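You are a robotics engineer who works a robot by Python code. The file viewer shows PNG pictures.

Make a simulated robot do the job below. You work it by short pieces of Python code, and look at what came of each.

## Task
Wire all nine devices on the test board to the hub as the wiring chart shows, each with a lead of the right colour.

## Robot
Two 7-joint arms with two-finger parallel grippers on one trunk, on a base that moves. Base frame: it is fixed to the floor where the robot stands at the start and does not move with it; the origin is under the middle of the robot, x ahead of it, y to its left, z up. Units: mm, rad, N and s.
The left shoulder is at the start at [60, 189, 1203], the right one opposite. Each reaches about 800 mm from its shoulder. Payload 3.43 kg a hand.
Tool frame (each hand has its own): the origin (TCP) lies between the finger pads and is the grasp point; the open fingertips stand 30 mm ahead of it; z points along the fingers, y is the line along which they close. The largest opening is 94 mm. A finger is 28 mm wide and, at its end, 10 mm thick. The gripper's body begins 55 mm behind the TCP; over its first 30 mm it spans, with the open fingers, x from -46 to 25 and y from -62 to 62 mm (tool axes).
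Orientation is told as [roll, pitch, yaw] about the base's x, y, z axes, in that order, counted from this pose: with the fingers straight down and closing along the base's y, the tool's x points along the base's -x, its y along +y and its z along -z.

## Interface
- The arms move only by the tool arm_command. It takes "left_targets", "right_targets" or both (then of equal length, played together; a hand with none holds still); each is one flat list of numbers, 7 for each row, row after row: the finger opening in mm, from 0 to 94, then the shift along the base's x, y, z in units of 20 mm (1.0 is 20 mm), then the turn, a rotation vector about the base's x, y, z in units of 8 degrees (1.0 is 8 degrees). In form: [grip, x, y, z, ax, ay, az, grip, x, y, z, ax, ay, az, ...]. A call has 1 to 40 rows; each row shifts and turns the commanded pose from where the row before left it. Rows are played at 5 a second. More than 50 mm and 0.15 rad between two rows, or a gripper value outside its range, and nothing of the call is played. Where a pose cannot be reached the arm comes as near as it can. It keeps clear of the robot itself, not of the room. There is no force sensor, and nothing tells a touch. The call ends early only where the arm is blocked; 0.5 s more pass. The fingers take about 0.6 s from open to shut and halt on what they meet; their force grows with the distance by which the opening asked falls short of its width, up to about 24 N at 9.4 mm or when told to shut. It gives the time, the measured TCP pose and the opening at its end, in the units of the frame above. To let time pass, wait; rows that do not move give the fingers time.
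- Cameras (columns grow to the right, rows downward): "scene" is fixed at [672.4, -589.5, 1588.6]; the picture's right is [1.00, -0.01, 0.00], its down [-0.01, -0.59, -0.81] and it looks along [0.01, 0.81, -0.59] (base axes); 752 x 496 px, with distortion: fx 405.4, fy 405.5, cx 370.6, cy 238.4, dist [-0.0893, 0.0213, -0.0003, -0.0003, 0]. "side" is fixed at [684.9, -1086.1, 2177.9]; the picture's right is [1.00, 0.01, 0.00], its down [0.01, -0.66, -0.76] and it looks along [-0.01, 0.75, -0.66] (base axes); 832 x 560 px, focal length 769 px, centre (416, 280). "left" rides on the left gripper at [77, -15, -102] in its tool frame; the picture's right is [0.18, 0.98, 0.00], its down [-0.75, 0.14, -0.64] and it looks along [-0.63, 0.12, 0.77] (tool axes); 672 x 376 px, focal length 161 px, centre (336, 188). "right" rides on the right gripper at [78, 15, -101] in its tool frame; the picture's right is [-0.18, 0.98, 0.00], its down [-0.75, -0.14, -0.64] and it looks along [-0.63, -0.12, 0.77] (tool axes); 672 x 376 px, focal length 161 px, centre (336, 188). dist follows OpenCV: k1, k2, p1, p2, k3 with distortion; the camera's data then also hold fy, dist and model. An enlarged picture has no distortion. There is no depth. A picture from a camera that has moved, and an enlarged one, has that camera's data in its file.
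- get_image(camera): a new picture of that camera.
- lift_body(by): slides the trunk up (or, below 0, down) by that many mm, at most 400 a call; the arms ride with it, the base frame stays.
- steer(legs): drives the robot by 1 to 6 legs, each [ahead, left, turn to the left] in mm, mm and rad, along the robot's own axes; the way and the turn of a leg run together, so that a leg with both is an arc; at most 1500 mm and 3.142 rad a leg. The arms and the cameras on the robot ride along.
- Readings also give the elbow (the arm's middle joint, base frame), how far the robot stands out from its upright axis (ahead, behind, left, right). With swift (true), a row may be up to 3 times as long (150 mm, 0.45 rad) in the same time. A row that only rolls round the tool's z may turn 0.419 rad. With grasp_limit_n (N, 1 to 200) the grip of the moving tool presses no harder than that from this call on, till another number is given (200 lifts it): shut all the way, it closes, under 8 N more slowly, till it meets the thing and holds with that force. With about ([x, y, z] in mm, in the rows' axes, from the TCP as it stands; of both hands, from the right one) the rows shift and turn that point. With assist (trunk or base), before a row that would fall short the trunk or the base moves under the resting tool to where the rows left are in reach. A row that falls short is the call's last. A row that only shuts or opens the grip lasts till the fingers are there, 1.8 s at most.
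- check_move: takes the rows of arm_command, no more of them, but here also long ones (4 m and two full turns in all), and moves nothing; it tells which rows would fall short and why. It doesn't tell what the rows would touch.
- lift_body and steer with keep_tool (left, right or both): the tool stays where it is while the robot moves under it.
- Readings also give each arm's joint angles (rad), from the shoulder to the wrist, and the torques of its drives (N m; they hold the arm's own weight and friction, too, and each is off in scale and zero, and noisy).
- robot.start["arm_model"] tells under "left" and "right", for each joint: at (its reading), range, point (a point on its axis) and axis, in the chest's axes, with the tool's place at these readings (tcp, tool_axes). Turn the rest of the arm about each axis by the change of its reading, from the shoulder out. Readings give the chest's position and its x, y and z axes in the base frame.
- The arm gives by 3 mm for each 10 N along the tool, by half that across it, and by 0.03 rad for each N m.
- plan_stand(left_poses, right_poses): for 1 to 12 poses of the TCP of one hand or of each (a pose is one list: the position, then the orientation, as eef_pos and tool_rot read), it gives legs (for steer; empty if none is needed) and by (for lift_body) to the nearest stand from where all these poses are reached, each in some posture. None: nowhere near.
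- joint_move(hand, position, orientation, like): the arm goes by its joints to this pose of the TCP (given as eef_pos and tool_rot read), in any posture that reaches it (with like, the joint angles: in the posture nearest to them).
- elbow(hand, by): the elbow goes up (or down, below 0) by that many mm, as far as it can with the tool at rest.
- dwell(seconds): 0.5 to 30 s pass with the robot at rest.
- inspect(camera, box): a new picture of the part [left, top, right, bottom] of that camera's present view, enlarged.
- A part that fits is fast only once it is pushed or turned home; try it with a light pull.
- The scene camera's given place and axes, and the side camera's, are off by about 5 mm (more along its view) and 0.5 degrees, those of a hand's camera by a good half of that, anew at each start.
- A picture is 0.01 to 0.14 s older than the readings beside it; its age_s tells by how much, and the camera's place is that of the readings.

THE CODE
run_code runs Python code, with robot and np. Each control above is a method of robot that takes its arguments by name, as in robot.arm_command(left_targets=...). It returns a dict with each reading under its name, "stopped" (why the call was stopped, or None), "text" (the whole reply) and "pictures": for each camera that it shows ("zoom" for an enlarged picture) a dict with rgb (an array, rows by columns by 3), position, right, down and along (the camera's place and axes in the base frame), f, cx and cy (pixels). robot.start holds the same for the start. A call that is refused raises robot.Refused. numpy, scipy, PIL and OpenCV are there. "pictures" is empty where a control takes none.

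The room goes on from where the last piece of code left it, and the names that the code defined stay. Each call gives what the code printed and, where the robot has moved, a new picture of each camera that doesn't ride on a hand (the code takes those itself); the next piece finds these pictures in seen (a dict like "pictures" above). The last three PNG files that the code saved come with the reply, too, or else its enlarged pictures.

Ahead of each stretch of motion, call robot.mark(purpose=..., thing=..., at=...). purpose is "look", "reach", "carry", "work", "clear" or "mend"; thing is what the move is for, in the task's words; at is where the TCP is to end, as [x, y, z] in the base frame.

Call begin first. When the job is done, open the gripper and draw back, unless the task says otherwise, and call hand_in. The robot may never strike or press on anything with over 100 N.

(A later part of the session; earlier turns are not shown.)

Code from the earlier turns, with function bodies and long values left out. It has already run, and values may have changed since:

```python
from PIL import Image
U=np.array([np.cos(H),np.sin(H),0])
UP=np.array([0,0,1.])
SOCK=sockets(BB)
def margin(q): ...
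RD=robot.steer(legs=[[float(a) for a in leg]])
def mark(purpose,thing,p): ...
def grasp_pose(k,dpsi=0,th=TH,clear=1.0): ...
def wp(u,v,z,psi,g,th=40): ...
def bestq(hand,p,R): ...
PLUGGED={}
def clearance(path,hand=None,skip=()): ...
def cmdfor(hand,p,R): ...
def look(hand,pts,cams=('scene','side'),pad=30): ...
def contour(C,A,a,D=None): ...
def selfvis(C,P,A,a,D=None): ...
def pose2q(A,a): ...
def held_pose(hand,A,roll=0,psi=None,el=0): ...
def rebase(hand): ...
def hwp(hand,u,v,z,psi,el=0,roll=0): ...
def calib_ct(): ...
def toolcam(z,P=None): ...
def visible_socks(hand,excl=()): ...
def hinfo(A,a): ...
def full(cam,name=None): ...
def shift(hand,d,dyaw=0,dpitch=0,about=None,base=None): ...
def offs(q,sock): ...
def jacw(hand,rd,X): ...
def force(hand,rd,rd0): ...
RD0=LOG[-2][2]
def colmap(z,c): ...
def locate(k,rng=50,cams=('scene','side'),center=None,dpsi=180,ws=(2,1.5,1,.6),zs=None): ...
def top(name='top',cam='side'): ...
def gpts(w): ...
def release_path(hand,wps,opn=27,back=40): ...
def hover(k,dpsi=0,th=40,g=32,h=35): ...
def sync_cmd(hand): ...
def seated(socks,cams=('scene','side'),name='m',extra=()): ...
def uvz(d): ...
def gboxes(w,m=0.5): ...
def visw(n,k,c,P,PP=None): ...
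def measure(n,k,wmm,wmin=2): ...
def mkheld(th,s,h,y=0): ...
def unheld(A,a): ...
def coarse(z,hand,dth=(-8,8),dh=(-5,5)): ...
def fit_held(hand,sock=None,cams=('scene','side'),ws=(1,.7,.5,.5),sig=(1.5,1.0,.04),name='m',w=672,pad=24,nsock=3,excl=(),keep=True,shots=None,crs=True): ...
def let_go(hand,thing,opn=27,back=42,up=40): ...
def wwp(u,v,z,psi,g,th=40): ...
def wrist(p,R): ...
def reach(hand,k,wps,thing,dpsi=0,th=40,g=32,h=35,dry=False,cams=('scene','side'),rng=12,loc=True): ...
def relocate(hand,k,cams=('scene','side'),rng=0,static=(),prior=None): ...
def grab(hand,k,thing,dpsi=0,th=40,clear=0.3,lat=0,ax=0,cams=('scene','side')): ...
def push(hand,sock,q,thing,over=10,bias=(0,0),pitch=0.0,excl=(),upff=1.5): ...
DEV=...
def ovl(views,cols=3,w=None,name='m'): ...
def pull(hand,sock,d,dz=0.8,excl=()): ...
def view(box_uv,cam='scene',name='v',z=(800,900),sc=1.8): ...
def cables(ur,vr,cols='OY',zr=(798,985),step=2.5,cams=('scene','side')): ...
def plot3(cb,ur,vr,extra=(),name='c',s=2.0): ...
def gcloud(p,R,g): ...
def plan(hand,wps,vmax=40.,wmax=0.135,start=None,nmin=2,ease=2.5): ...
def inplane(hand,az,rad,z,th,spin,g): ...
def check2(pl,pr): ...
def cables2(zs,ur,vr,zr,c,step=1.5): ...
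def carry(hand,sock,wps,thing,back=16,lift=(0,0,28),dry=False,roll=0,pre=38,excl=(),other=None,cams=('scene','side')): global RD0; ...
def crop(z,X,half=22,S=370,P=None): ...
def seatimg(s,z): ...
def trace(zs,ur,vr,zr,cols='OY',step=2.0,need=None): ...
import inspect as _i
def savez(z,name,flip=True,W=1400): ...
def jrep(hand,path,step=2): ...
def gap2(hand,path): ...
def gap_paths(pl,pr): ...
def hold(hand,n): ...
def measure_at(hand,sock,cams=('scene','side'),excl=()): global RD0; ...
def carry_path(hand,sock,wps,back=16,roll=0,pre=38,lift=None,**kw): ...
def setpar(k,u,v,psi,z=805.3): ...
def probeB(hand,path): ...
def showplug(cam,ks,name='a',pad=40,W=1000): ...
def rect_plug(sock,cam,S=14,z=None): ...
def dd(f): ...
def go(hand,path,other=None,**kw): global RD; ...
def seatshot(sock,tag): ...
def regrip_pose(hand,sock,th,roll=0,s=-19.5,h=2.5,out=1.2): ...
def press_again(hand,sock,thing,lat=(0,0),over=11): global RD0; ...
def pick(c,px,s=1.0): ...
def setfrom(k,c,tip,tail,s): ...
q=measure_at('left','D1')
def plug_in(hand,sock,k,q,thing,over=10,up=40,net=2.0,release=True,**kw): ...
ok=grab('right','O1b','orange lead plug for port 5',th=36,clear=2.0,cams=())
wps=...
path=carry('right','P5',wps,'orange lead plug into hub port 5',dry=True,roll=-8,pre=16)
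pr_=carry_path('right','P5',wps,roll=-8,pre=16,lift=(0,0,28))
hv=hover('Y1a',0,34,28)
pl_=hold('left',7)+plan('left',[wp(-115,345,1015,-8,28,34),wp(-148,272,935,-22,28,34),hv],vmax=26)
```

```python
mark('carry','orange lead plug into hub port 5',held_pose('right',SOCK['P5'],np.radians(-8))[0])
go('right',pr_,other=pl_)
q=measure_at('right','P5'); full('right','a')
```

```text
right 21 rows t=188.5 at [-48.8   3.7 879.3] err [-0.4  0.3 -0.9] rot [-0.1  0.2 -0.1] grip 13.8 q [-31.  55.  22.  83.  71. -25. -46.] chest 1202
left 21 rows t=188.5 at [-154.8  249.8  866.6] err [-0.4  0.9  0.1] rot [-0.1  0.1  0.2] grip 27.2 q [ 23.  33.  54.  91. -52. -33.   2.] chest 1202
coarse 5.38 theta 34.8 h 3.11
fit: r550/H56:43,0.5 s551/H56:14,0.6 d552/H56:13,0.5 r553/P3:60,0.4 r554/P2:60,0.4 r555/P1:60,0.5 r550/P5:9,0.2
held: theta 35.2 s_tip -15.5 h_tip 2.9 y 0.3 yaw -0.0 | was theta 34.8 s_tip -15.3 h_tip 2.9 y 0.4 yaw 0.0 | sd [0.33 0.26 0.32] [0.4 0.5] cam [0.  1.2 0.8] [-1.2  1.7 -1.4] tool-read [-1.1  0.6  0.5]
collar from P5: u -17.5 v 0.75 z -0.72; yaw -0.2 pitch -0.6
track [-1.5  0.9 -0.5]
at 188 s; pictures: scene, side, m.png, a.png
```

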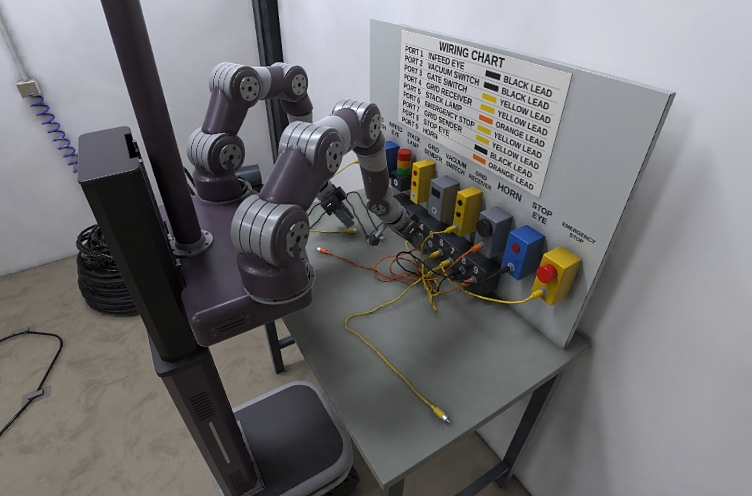

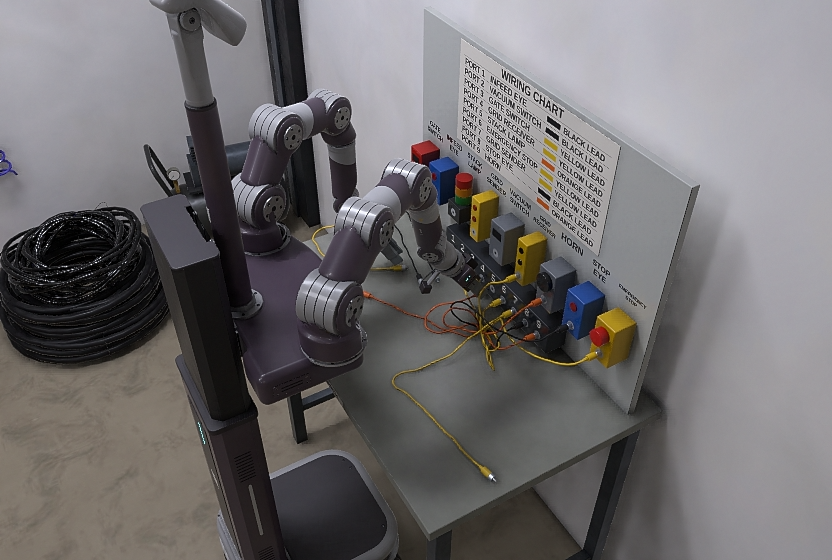

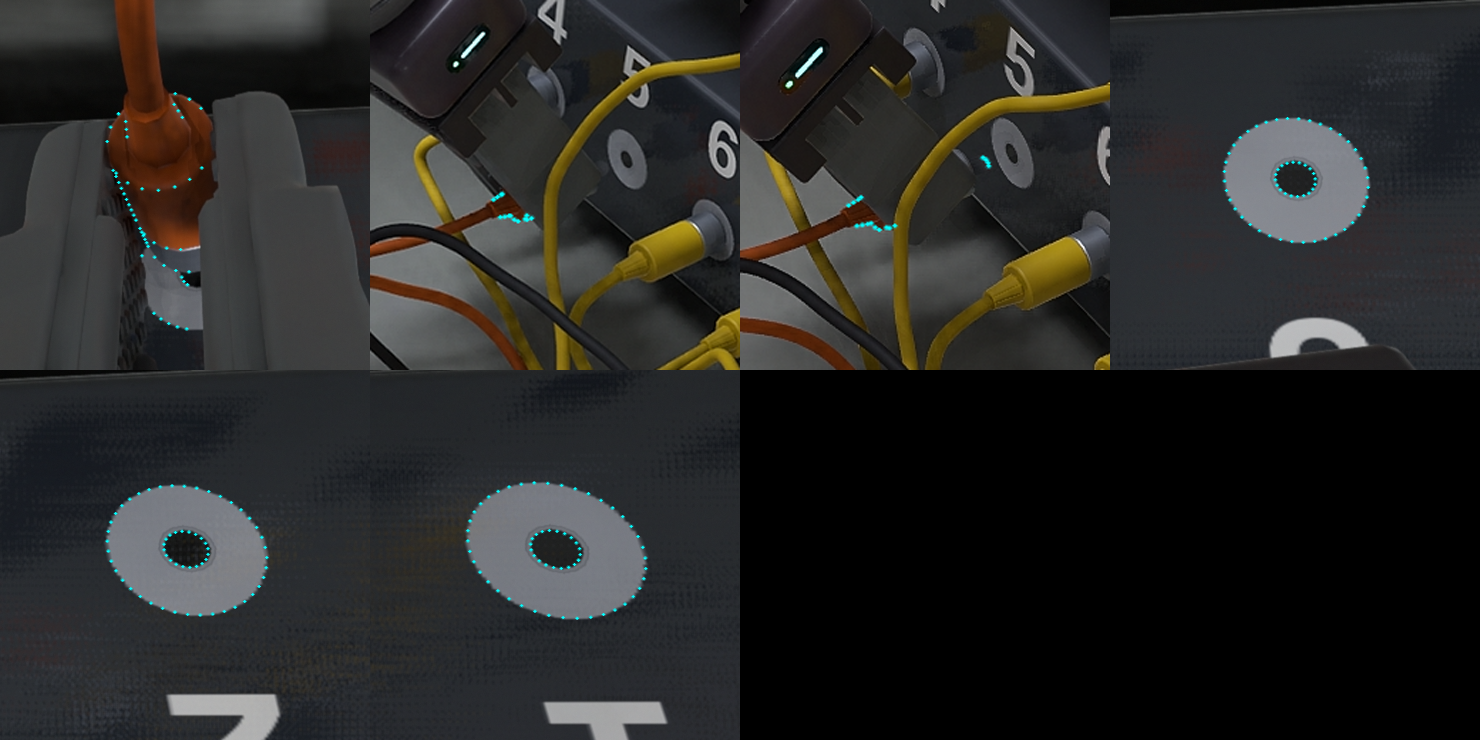

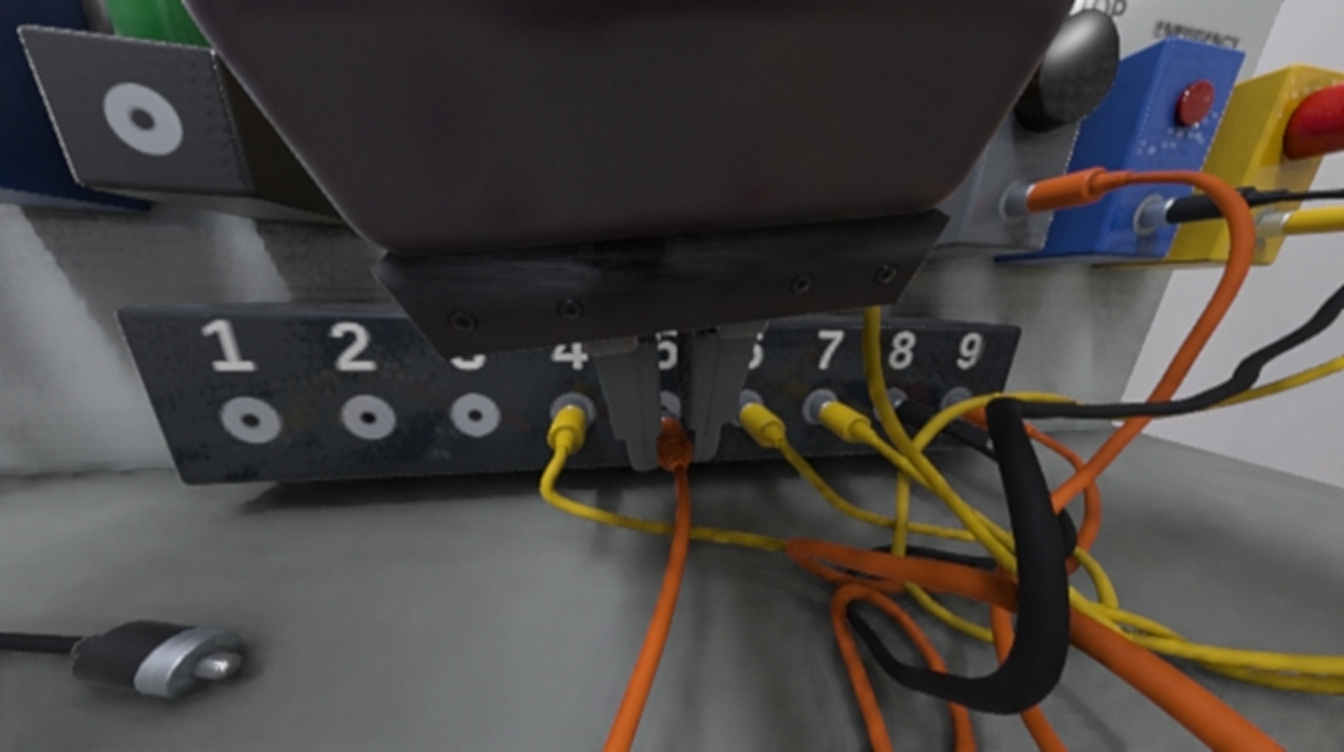

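```python
ok=plug_in('right','P5','O1b',q,'orange lead plug',over=10.5,up=50)
print(ok)
view(((-420,0),(-200,330)),cam='scene',name='v',z=(800,900),sc=1.8)
relocate('left','Y1a',cams=('scene',))
```

```text
right 8 rows t=190.4 at [-30.2   2.1 880.4] err [-9.4 -0.5 -1. ] rot [-0.8  1.2 -0.1] grip 13.8 q [-30.  59.  17.  81.  77. -23. -54.] chest 1203
force [19.9 -1.1  4.2]
coarse 4.86 theta 35.2 h 3.13
fit: r556/H57:42,0.7 s557/H57:12,0.7 d558/H57:12,0.5 r559/P3:60,0.3 r560/P2:60,0.6 r561/D3:58,1.0 r556/P5:5,0.3
held: theta 35.2 s_tip -15.6 h_tip 3.0 y 0.4 yaw 0.1 | was theta 35.2 s_tip -15.5 h_tip 2.9 y 0.3 yaw -0.0 | sd [0.38 0.29 0.33] [0.5 0.5] cam [-0.3 -0.3 -0.7] [ 0.9  2.  -0.2] tool-read [-1.5  1.2  0.1]
collar from P5: u 0.6 v -0.11 z -0.37; yaw 0.0 pitch -1.2
right 3 rows t=191.3 at [-31.8   3.  880.8] err [1.5 0.4 0.2] rot [-0.2  0.3 -0.3] grip 13.8 q [-30.  58.  20.  81.  73. -24. -50.] chest 1201
pull force [-3.2  1.6  7. ] hand moved [-1.6  0.8  0.4]
coarse 4.97 theta 35.2 h 3.20
fit: r562/H58:42,0.7 r563/P3:60,0.4 r564/P2:60,0.4 r565/P1:60,0.5 r562/P5:5,0.4
held: theta 35.1 s_tip -15.8 h_tip 3.1 y 0.3 yaw 0.1 | was theta 35.2 s_tip -15.6 h_tip 3.0 y 0.4 yaw 0.1 | sd [0.65 0.42 0.39] [0.5 0.6] cam [-0.3  0.9 -0.5] [-0.6  1.2 -0.2] tool-read [-0.5  0.3 -0.8]
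collar from P5: u 0.8 v -0.18 z -0.42; yaw 0.1 pitch -0.1
right 4 rows t=192.8 at [-59.7   4.2 913.6] err [0.5 1.6 0.8] rot [-0.1  0.2 -0.1] grip 26.7 q [-32.  50.  20.  91.  71. -25. -46.] chest 1200
True
fit: l567/Y1a_468:69,0.3 s568/Y1a_468:73,0.2
 -> Y1a [-125.5  234.5  805.3] [-26.2  -0.8] vs before [0.3 0.4 0. ] cam [-0.5 -1.3  0.8] track [-1.7  0.9  0.4]
at 193 s; pictures: scene, side, p.png, v.png, m.png
```

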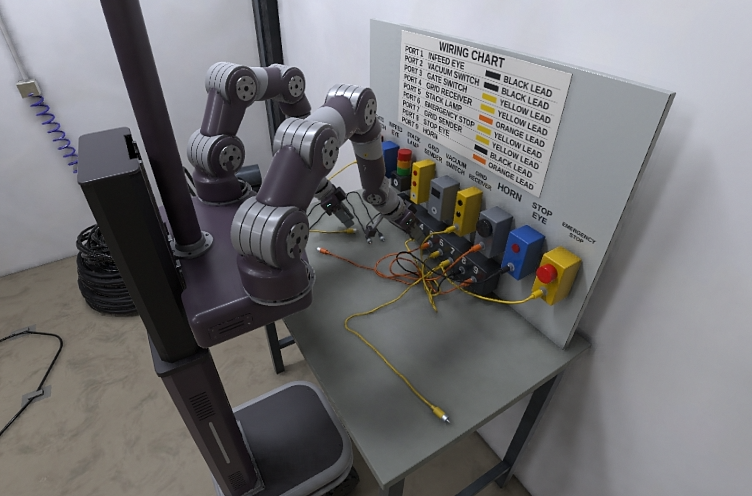

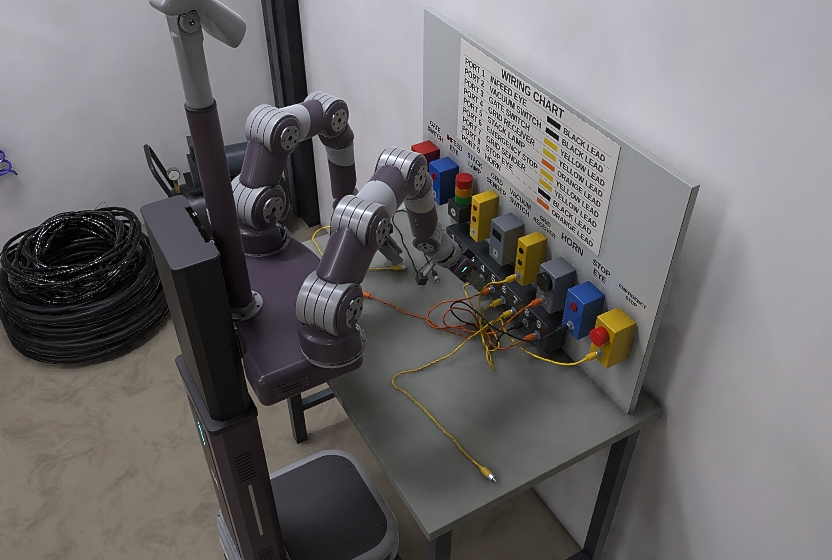

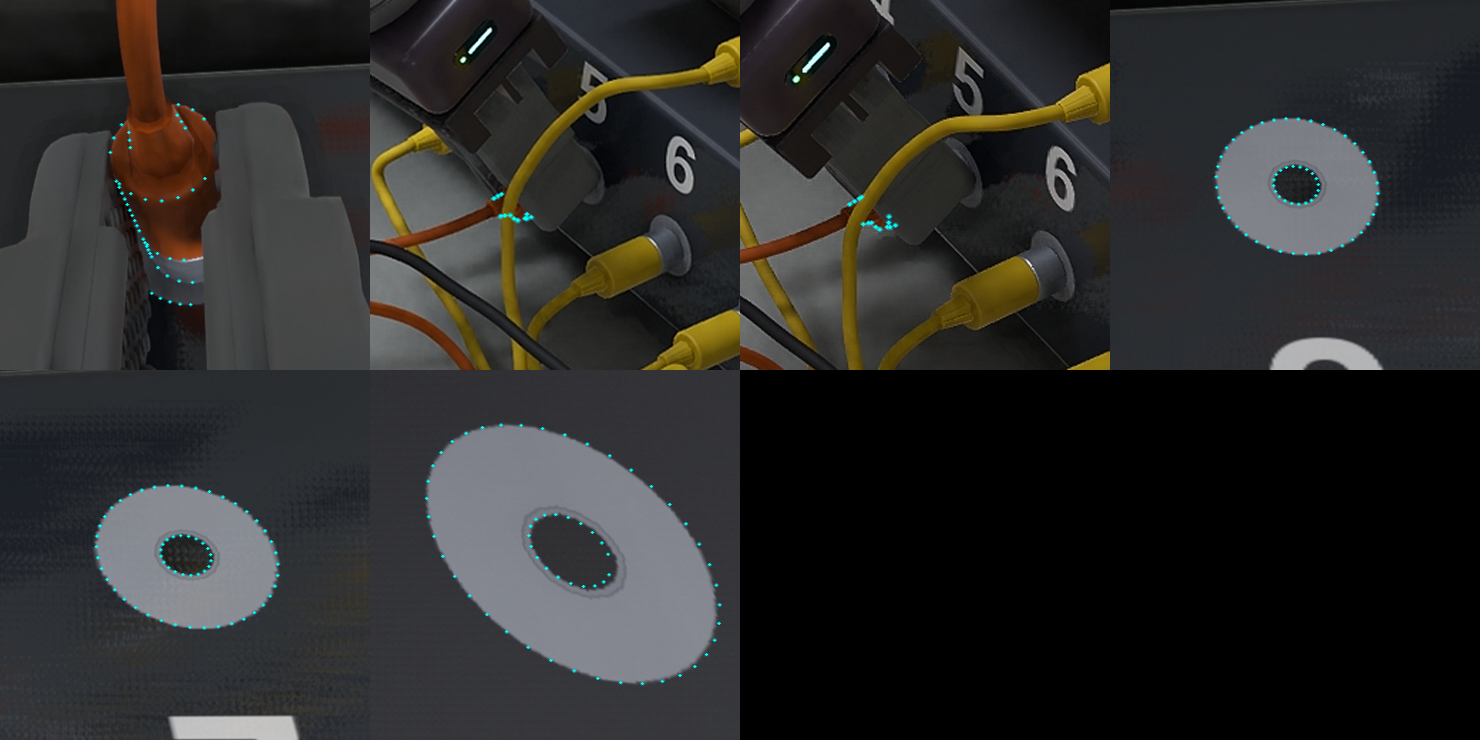

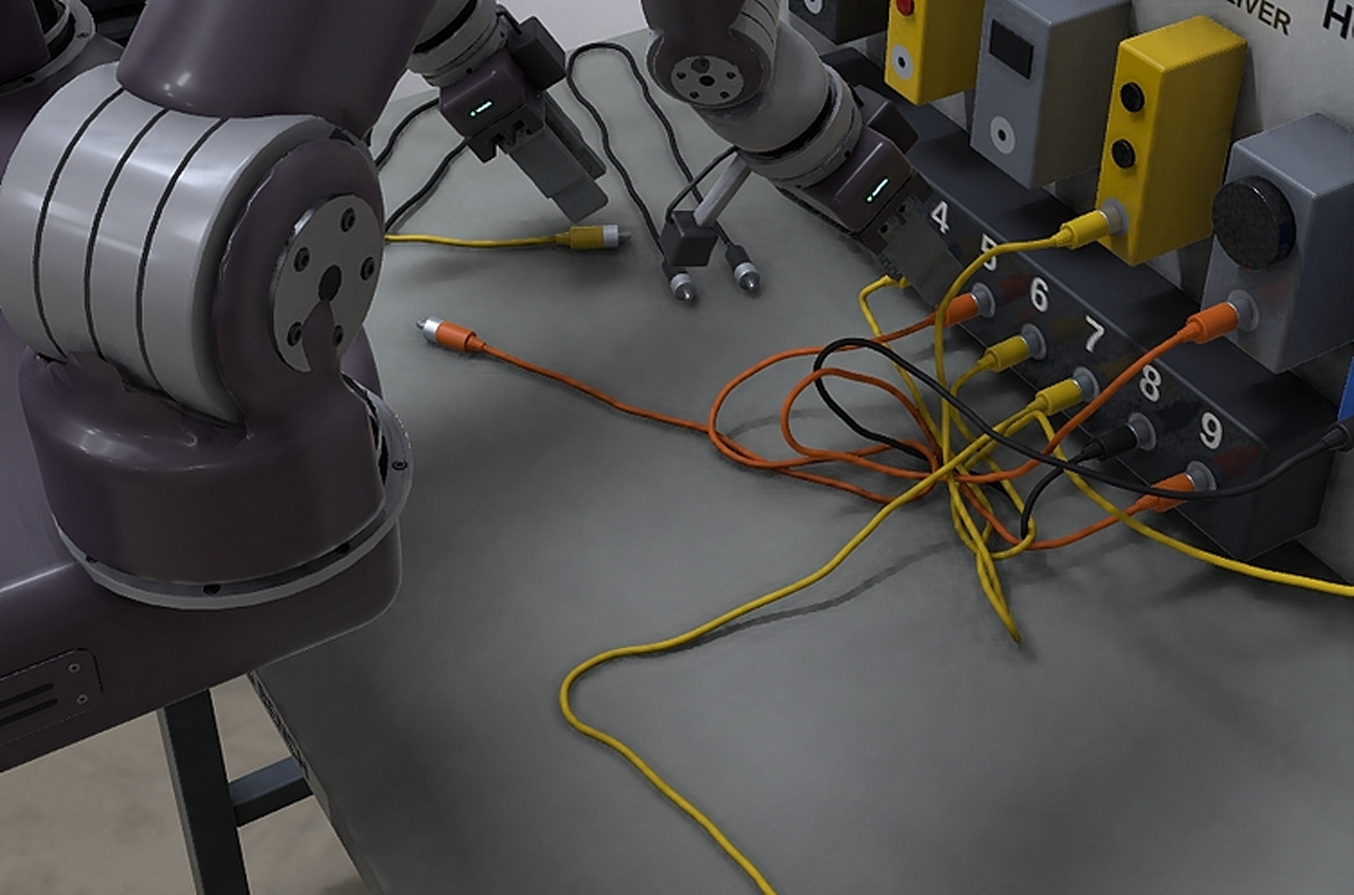

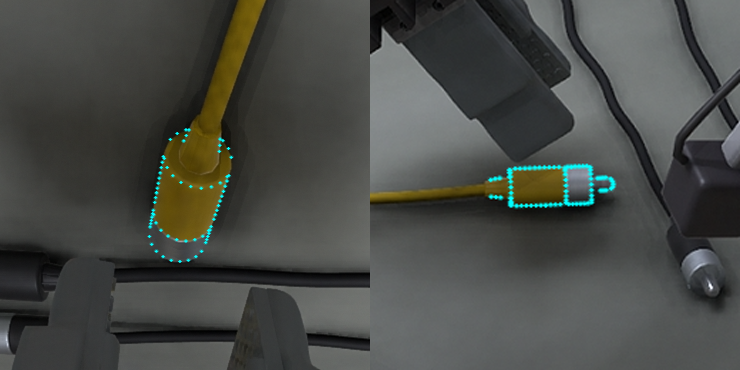

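```python
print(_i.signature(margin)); dd(bestq); dd(clearance)
for hand in ('right','left'):
  for k in ('B1a','B1b'):
    for dps in (0,-15,-25,15,25):
        for th_ in (30,38):
            pg,Rg=grasp_pose(k,np.radians(dps),np.radians(th_),2)[:2]
            try: qq=bestq(hand,pg,Rg)
            except Exception as e: qq=None
            print(hand,k,dps,th_,None if qq is None else (np.round(np.degrees(qq)),np.round(np.degrees(margin(qq)))),np.round(wrist(pg,Rg)),clearance([(pg,Rg,28)])[:60] if th_==30 else '')
```

```text
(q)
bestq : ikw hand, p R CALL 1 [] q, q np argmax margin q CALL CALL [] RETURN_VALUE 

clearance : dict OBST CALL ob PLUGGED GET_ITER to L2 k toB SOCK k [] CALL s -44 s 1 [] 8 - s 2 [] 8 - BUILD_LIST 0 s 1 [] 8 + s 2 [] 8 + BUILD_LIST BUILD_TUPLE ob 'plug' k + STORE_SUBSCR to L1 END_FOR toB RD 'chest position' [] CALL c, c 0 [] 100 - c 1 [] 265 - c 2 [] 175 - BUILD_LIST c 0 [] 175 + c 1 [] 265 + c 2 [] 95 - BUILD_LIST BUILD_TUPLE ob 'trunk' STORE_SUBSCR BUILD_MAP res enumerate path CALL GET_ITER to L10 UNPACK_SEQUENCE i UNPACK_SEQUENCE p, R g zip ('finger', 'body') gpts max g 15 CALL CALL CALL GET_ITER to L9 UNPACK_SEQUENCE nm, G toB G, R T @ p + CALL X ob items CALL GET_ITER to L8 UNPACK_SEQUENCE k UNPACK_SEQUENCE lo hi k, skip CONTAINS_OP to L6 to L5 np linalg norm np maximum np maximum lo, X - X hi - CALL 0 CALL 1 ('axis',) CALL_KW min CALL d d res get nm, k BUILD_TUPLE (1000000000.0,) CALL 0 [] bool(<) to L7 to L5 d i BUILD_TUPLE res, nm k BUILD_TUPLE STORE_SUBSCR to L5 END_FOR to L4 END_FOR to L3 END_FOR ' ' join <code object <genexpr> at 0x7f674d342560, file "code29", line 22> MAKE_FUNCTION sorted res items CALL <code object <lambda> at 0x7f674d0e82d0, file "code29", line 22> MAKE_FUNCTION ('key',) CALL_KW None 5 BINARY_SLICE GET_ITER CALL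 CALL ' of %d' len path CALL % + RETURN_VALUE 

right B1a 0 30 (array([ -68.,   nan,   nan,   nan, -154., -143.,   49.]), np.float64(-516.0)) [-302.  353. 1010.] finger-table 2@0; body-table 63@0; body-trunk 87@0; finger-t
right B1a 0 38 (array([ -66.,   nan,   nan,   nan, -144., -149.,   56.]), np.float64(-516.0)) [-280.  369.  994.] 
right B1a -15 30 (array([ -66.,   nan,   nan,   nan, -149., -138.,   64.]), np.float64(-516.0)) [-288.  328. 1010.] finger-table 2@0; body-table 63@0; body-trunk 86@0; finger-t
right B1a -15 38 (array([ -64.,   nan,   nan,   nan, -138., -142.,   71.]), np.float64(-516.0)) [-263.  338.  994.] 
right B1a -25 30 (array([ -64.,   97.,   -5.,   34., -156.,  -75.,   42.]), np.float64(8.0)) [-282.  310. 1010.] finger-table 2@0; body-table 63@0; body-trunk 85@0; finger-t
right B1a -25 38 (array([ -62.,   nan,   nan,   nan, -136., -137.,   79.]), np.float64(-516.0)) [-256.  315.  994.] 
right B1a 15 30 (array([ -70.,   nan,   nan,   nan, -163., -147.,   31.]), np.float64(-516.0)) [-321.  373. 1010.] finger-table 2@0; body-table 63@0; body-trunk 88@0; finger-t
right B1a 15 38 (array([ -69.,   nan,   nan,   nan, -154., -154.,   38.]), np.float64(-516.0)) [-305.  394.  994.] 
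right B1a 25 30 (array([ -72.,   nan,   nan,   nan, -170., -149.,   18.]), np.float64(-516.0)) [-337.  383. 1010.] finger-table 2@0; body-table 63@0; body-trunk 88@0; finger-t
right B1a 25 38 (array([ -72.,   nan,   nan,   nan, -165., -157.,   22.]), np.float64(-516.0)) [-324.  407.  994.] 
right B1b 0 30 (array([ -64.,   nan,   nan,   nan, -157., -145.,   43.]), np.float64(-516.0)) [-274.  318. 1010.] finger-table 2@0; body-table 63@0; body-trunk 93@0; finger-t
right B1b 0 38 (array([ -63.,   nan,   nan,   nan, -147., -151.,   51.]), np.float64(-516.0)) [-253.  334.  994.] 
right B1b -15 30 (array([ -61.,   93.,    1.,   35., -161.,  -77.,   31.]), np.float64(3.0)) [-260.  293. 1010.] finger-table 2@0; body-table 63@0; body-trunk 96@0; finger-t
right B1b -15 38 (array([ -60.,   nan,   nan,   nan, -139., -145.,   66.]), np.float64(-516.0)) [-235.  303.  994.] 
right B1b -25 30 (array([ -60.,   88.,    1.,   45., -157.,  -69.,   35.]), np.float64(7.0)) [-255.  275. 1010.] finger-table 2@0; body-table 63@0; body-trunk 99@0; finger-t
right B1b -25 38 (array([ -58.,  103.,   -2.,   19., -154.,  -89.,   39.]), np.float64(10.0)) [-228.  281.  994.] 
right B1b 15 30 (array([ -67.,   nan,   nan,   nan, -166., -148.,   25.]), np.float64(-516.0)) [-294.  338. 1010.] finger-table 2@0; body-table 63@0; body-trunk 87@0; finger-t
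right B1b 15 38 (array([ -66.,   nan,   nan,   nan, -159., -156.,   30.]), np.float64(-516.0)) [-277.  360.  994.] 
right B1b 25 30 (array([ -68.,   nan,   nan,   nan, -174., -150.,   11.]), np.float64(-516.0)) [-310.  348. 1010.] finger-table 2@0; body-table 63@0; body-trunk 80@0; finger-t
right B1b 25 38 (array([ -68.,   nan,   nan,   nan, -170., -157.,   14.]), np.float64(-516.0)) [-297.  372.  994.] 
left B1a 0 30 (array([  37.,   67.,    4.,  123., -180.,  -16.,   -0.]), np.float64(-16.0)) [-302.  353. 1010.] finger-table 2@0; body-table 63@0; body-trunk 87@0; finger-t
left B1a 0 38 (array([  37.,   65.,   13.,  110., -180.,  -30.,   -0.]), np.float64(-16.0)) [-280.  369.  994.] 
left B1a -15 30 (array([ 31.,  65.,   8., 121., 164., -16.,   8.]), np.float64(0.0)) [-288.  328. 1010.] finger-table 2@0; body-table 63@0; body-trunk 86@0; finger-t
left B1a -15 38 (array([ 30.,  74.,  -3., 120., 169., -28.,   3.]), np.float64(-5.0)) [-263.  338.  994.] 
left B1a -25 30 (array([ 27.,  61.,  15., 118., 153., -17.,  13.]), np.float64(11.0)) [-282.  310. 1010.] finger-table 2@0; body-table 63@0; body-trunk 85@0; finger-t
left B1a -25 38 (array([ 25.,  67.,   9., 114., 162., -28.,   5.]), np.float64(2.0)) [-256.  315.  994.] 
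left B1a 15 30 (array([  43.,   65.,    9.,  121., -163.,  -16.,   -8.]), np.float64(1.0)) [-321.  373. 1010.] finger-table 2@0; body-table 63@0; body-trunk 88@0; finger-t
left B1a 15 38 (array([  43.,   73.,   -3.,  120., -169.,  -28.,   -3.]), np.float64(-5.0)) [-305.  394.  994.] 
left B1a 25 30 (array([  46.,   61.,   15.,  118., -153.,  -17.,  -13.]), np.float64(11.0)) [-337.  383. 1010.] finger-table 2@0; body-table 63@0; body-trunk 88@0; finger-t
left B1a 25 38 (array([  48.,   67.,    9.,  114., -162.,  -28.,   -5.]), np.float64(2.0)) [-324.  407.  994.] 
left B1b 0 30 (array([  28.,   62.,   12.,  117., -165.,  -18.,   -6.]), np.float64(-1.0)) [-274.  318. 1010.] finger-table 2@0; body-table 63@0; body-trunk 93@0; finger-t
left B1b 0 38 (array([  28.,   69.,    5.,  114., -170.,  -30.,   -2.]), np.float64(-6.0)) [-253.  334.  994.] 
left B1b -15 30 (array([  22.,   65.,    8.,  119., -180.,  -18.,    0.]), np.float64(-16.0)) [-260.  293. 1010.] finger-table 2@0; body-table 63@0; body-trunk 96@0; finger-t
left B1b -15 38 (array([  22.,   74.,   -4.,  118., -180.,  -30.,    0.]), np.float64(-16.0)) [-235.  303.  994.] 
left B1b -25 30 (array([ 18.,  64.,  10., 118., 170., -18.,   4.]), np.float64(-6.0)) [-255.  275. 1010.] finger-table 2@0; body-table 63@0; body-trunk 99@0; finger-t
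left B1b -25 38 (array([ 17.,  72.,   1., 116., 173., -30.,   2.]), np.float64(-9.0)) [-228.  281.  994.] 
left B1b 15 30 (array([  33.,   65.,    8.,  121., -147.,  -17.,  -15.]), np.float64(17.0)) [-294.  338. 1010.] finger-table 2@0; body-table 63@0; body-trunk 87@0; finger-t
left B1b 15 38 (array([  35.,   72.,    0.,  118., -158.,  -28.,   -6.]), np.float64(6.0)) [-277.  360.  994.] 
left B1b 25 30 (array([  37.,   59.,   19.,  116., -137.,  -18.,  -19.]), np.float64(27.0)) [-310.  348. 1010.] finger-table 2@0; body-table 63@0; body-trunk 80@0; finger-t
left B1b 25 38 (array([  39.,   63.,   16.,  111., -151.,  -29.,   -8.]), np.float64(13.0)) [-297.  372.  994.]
at 193 s; pictures: none, as the robot has not moved
```

```python
ok=grab('left','Y1a','yellow lead plug for port 3',th=34,clear=2.0,cams=('scene',))
print(ok)
pr_=plan('right',[wp(-118,0,978,5,28,35),wp(-190,-80,1000,35,28,36),wp(-235,-165,985,68,28,36)])
pl_=hold('left',2)+carry_path('left','P3',[hwp('left',-125,175,875,-18),hwp('left',-80,105,868,-4)],lift=(0,0,28),pre=30,vmax=22)
print(len(pl_),len(pr_),gap_paths(pl_,pr_)); jrep('left',pl_); jrep('right',pr_,3); print(clearance(pl_[3:],'left')); print(clearance(pr_,'right'))
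print(check2(pl_+[(*held_pose('left',SOCK['P3']+10*U,0),0)],pr_))
```

```text
left 5 rows t=194.7 at [-152.7  245.7  833. ] err [ 0.1 -2.2  0.9] rot [-0.2  0.1  0.1] grip 13.7 q [ 22.  36.  62.  81. -50. -33.   2.] chest 1200
coarse 6.33 theta 33.8 h 3.20
fit: l570/H59:45,0.6 s571/H59:15,0.3
held: theta 33.7 s_tip -13.5 h_tip 3.0 y -0.1 yaw 0.3 | was theta 34.8 s_tip -14.0 h_tip 2.9 y 0.0 yaw 0.0 | sd [0.52 0.69 0.58] [0.4 0.6] cam [ 0.2 -0.4  0.4] [0.2 0.1 0. ] tool-read [-0.8  0.6  0.9]
True
17 13 [171, 177, 187, 197, 211, 208, 203, 200, 199, 202, 206, 202, 197, 197, 197, 199, 200]
0 tcp [-153.  248.  832.] wr [-256.  298. 1002.] cam [-268.  288.  873.] [ 23.  46.  44.  94. -44. -37.  -6.]
2 tcp [-153.  248.  836.] wr [-256.  298. 1006.] cam [-268.  288.  877.] [ 23.  46.  43.  95. -44. -37.  -6.]
4 tcp [-153.  244.  870.] wr [-257.  294. 1039.] cam [-268.  284.  911.] [ 22.  39.  43. 100. -45. -36.  -3.]
6 tcp [-153.  211.  896.] wr [-259.  254. 1066.] cam [-271.  242.  937.] [ 14.  28.  51. 101. -36. -34.  -0.]
8 tcp [-151.  170.  903.] wr [-261.  201. 1073.] cam [-272.  189.  945.] [  3.  24.  54. 102. -19. -34.  -0.]
10 tcp [-134.  132.  900.] wr [-246.  150. 1071.] cam [-255.  137.  942.] [ -8.  27.  51. 100.  -2. -32.   0.]
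12 tcp [-103.  104.  894.] wr [-216.  111. 1064.] cam [-224.   96.  936.] [-14.  35.  43.  96.  13. -28.  -2.]
14 tcp [-63.  96. 881.] wr [-177.   97. 1052.] cam [-184.   82.  924.] [-15.  42.  39.  87.  21. -22.  -8.]
16 tcp [-46.  96. 881.] wr [-160.   97. 1052.] cam [-167.   82.  923.] [-14.  41.  43.  80.  24. -19. -12.]
16 tcp [-46.  96. 881.] wr [-160.   97. 1052.] cam [-167.   82.  923.] [-14.  41.  43.  80.  24. -19. -12.]
0 tcp [-65.   3. 919.] wr [-184.   22. 1085.] cam [-187.   21.  956.] [-32.  37.  43.  75.  79. -23. -55.]
3 tcp [-137.   -9.  986.] wr [-254.  -25. 1154.] cam [-260.  -11. 1026.] [-31.  20.  38. 106.  39. -21. -17.]
6 tcp [-183.  -70. 1000.] wr [-286. -132. 1166.] cam [-296. -120. 1037.] [-14.   9.  42. 120. -21. -28.   5.]
9 tcp [-220. -130.  996.] wr [-290. -227. 1162.] cam [-304. -220. 1033.] [  9.   9.  43. 122. -71. -34.  10.]
12 tcp [-235. -165.  985.] wr [-280. -277. 1151.] cam [-295. -273. 1022.] [ 20.  12.  44. 115. -98. -36.  13.]
12 tcp [-235. -165.  985.] wr [-280. -277. 1151.] cam [-295. -273. 1022.] [ 20.  12.  44. 115. -98. -36.  13.]
finger-hub 18@13; finger-table 19@0; finger-plugP4 22@13; body-dev4 39@13; body-dev5 55@13; of 14
finger-plugP5 29@0; finger-plugP4 33@0; finger-plugP6 36@0; finger-hub 37@0; finger-dev5 50@0; of 13
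every row is in reach
at 195 s; pictures: scene, side, g.png
```

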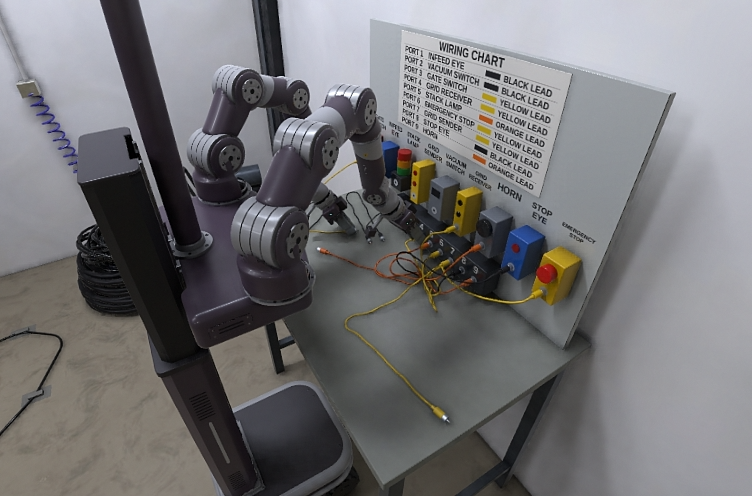

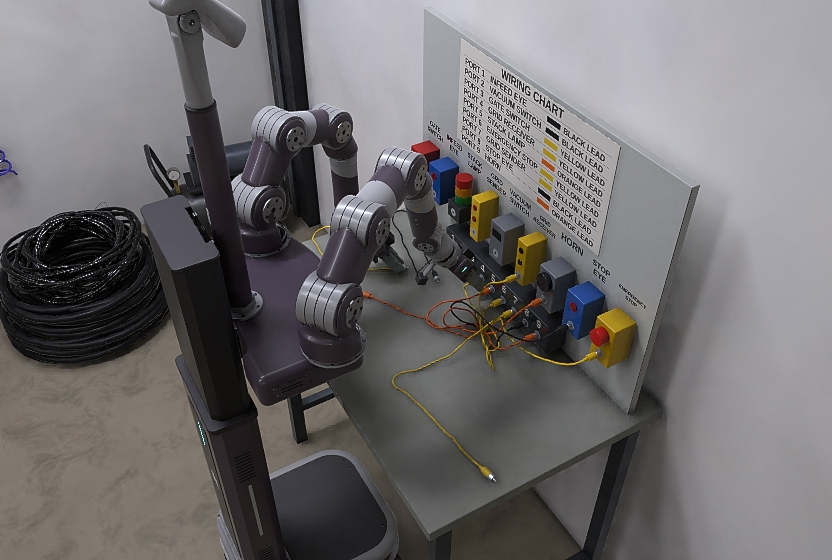

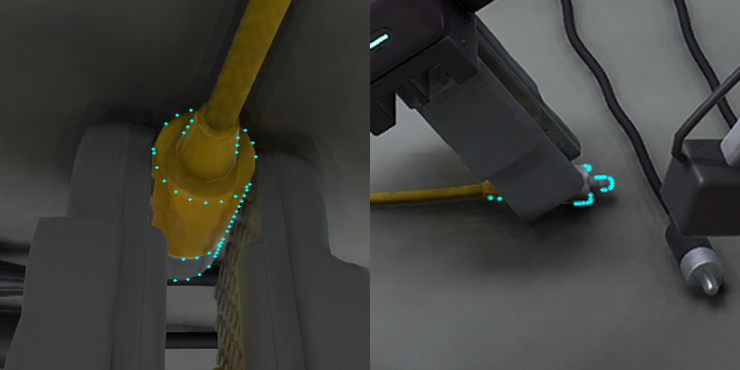

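```python
pl_=hold('left',1)+carry_path('left','P3',[hwp('left',-138,170,872,-18,0,3),hwp('left',-95,103,866,-4,0,8)],lift=(0,0,28),pre=30,vmax=24,roll=8)
print(len(pl_),min(gap_paths(pl_,pr_)),clearance(pl_[3:],'left')); t_=check2(pl_+[(*held_pose('left',SOCK['P3']+10*U,np.radians(8)),0)],pr_); print(t_)
if 'every row' in t_:
    mark('carry','yellow lead plug into hub port 3',held_pose('left',SOCK['P3'],np.radians(8))[0])
    go('left',pl_,other=pr_)
    q=measure_at('left','P3'); full('left','a')
```

```text
16 159 finger-plugP4 17@12; finger-hub 18@12; body-dev4 39@12; finger-table 41@0; body-dev5 49@12; of 13
every row is in reach
left 16 rows t=198.9 at [-46.8  93.  880.1] err [-0.6  0.7 -0.6] rot [-0.1 -0.3 -0.2] grip 13.7 q [-18.  40.  46.  76.  51. -21. -38.] chest 1200
right 16 rows t=198.9 at [-236.1 -164.1  986.3] err [-1.1  0.9  1.3] rot [-0.1  0.2 -0. ] grip 27.6 q [ 20.  18.  34. 122. -95. -36.   9.] chest 1200
coarse 6.22 theta 34.7 h 3.25
fit: l572/H60:41,0.5 s573/H60:0,-1.0 d574/H60:0,-1.0 l575/P2:39,0.2 l576/P1:60,0.4 l577/D2:60,0.5 l572/P3:10,0.5
held: theta 34.3 s_tip -13.6 h_tip 3.3 y -0.1 yaw 0.2 | was theta 33.7 s_tip -13.5 h_tip 3.0 y -0.1 yaw 0.3 | sd [0.41 0.43 0.36] [0.4 0.6] cam [ 0.6 -0.5  0.3] [0.6 1.7 0.5] tool-read [-2.1  0.8  0.3]
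collar from P3: u -18.7 v 1.50 z -0.67; yaw -0.1 pitch -0.6
track [-2.7  1.5 -0.3]
at 199 s; pictures: scene, side, m.png, a.png
```

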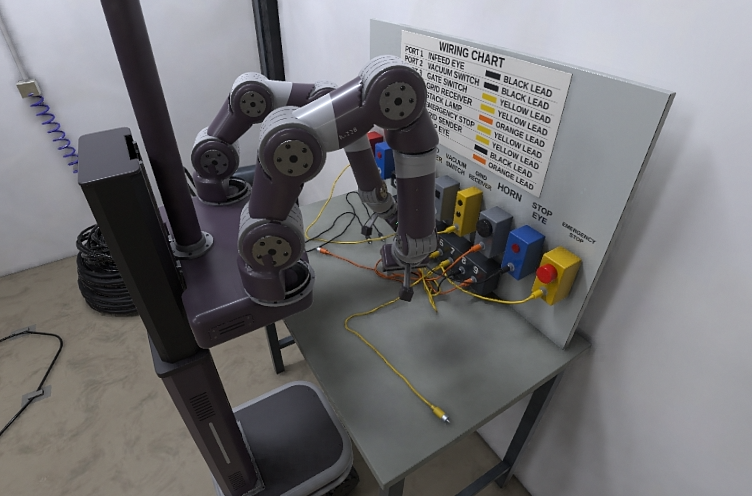

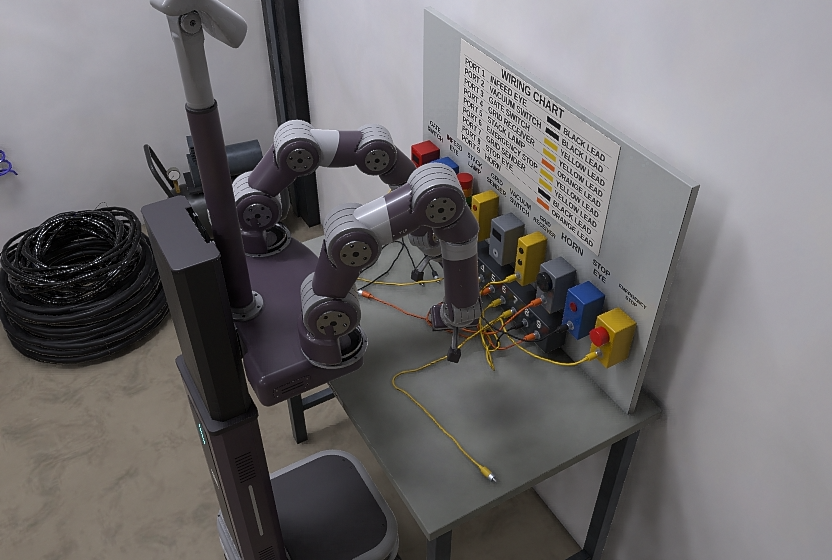

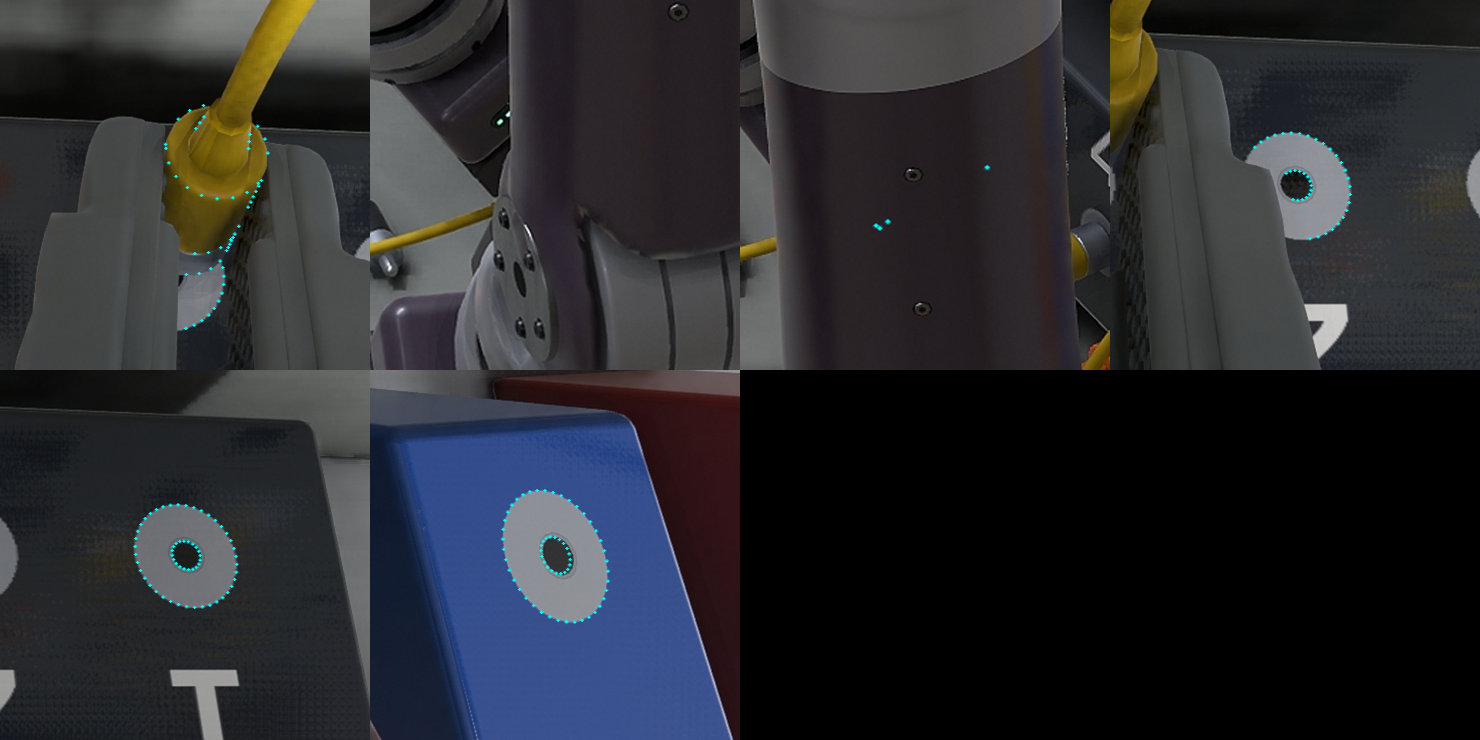

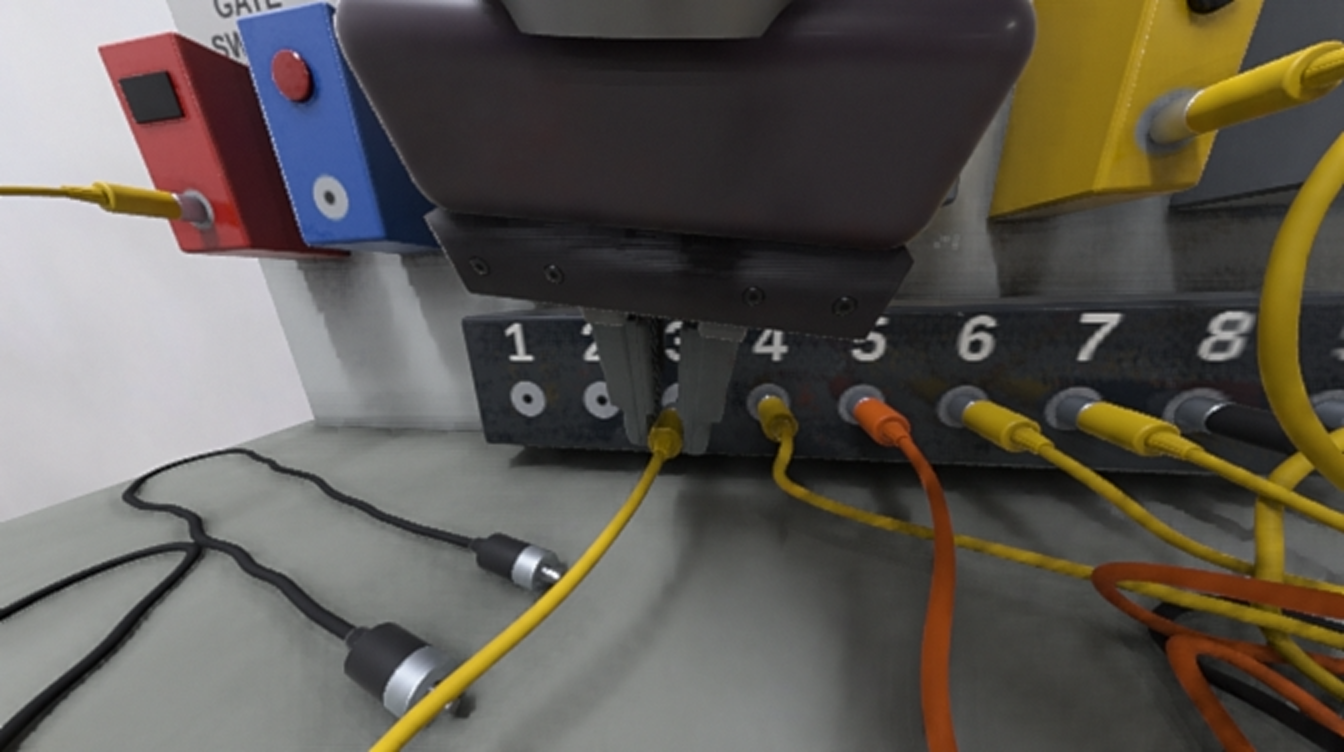

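```python
ok=plug_in('left','P3','Y1a',q,'yellow lead plug',over=10,up=45,bias=(0.2,0),net=2.3)
print(ok)
full('left','a'); view(((-450,0),(80,490)),cam='scene',name='b',z=(800,850),sc=1.8); view(((-450,0),(80,490)),cam='side',name='c',z=(800,850),sc=1.6)
```

```text
left 8 rows t=200.7 at [-28.1  91.7 882.2] err [-10.4   0.8   0.3] rot [-0.7  1.  -0.1] grip 13.7 q [-17.  46.  38.  76.  58. -18. -46.] chest 1197
force [23.4  0.9 -1.2]
coarse 6.24 theta 34.3 h 3.26
fit: l578/H61:44,0.4 s579/H61:0,-1.0 d580/H61:0,-1.0 l581/P2:59,0.2 l582/P1:60,0.4 l583/D2:56,0.5 l578/P3:4,0.6
held: theta 33.8 s_tip -13.8 h_tip 3.2 y -0.1 yaw 0.2 | was theta 34.3 s_tip -13.6 h_tip 3.3 y -0.1 yaw 0.2 | sd [0.52 0.52 0.37] [0.4 0.5] cam [ 0.3 -0.8 -1. ] [-0.1  3.2  0.4] tool-read [-2.7  0.5 -0.5]
collar from P3: u -0.7 v -0.02 z 0.31; yaw -0.0 pitch -1.0
left 3 rows t=201.7 at [-28.5  91.9 881.7] err [2.1 0.9 0.6] rot [-0.2  0.2 -0.2] grip 13.7 q [-17.  44.  41.  75.  54. -20. -43.] chest 1200
pull force [-1.7  2.3  5.5] hand moved [-0.4  0.1 -0.5]
coarse 6.36 theta 33.8 h 3.23
fit: l584/H62:37,0.5 l585/P2:59,0.2 l586/P1:60,0.4 l587/D2:56,0.5 l584/P3:4,0.4
held: theta 33.7 s_tip -13.9 h_tip 3.3 y -0.1 yaw 0.1 | was theta 33.8 s_tip -13.8 h_tip 3.2 y -0.1 yaw 0.2 | sd [0.55 0.53 0.36] [0.4 0.5] cam [ 0.5 -0.9 -0.2] [0.8 2.5 1.1] tool-read [-2.8  0.5 -0.6]
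collar from P3: u -0.6 v -0.00 z 0.25; yaw -0.3 pitch 0.1
left 4 rows t=203.2 at [-58.8  90.9 911.3] err [ 1.5 -0.1  0.5] rot [ 0.4 -0.1 -0.2] grip 26.8 q [-19.  34.  46.  83.  52. -22. -39.] chest 1199
True
at 203 s; pictures: scene, side, a.png, b.png, c.png
```

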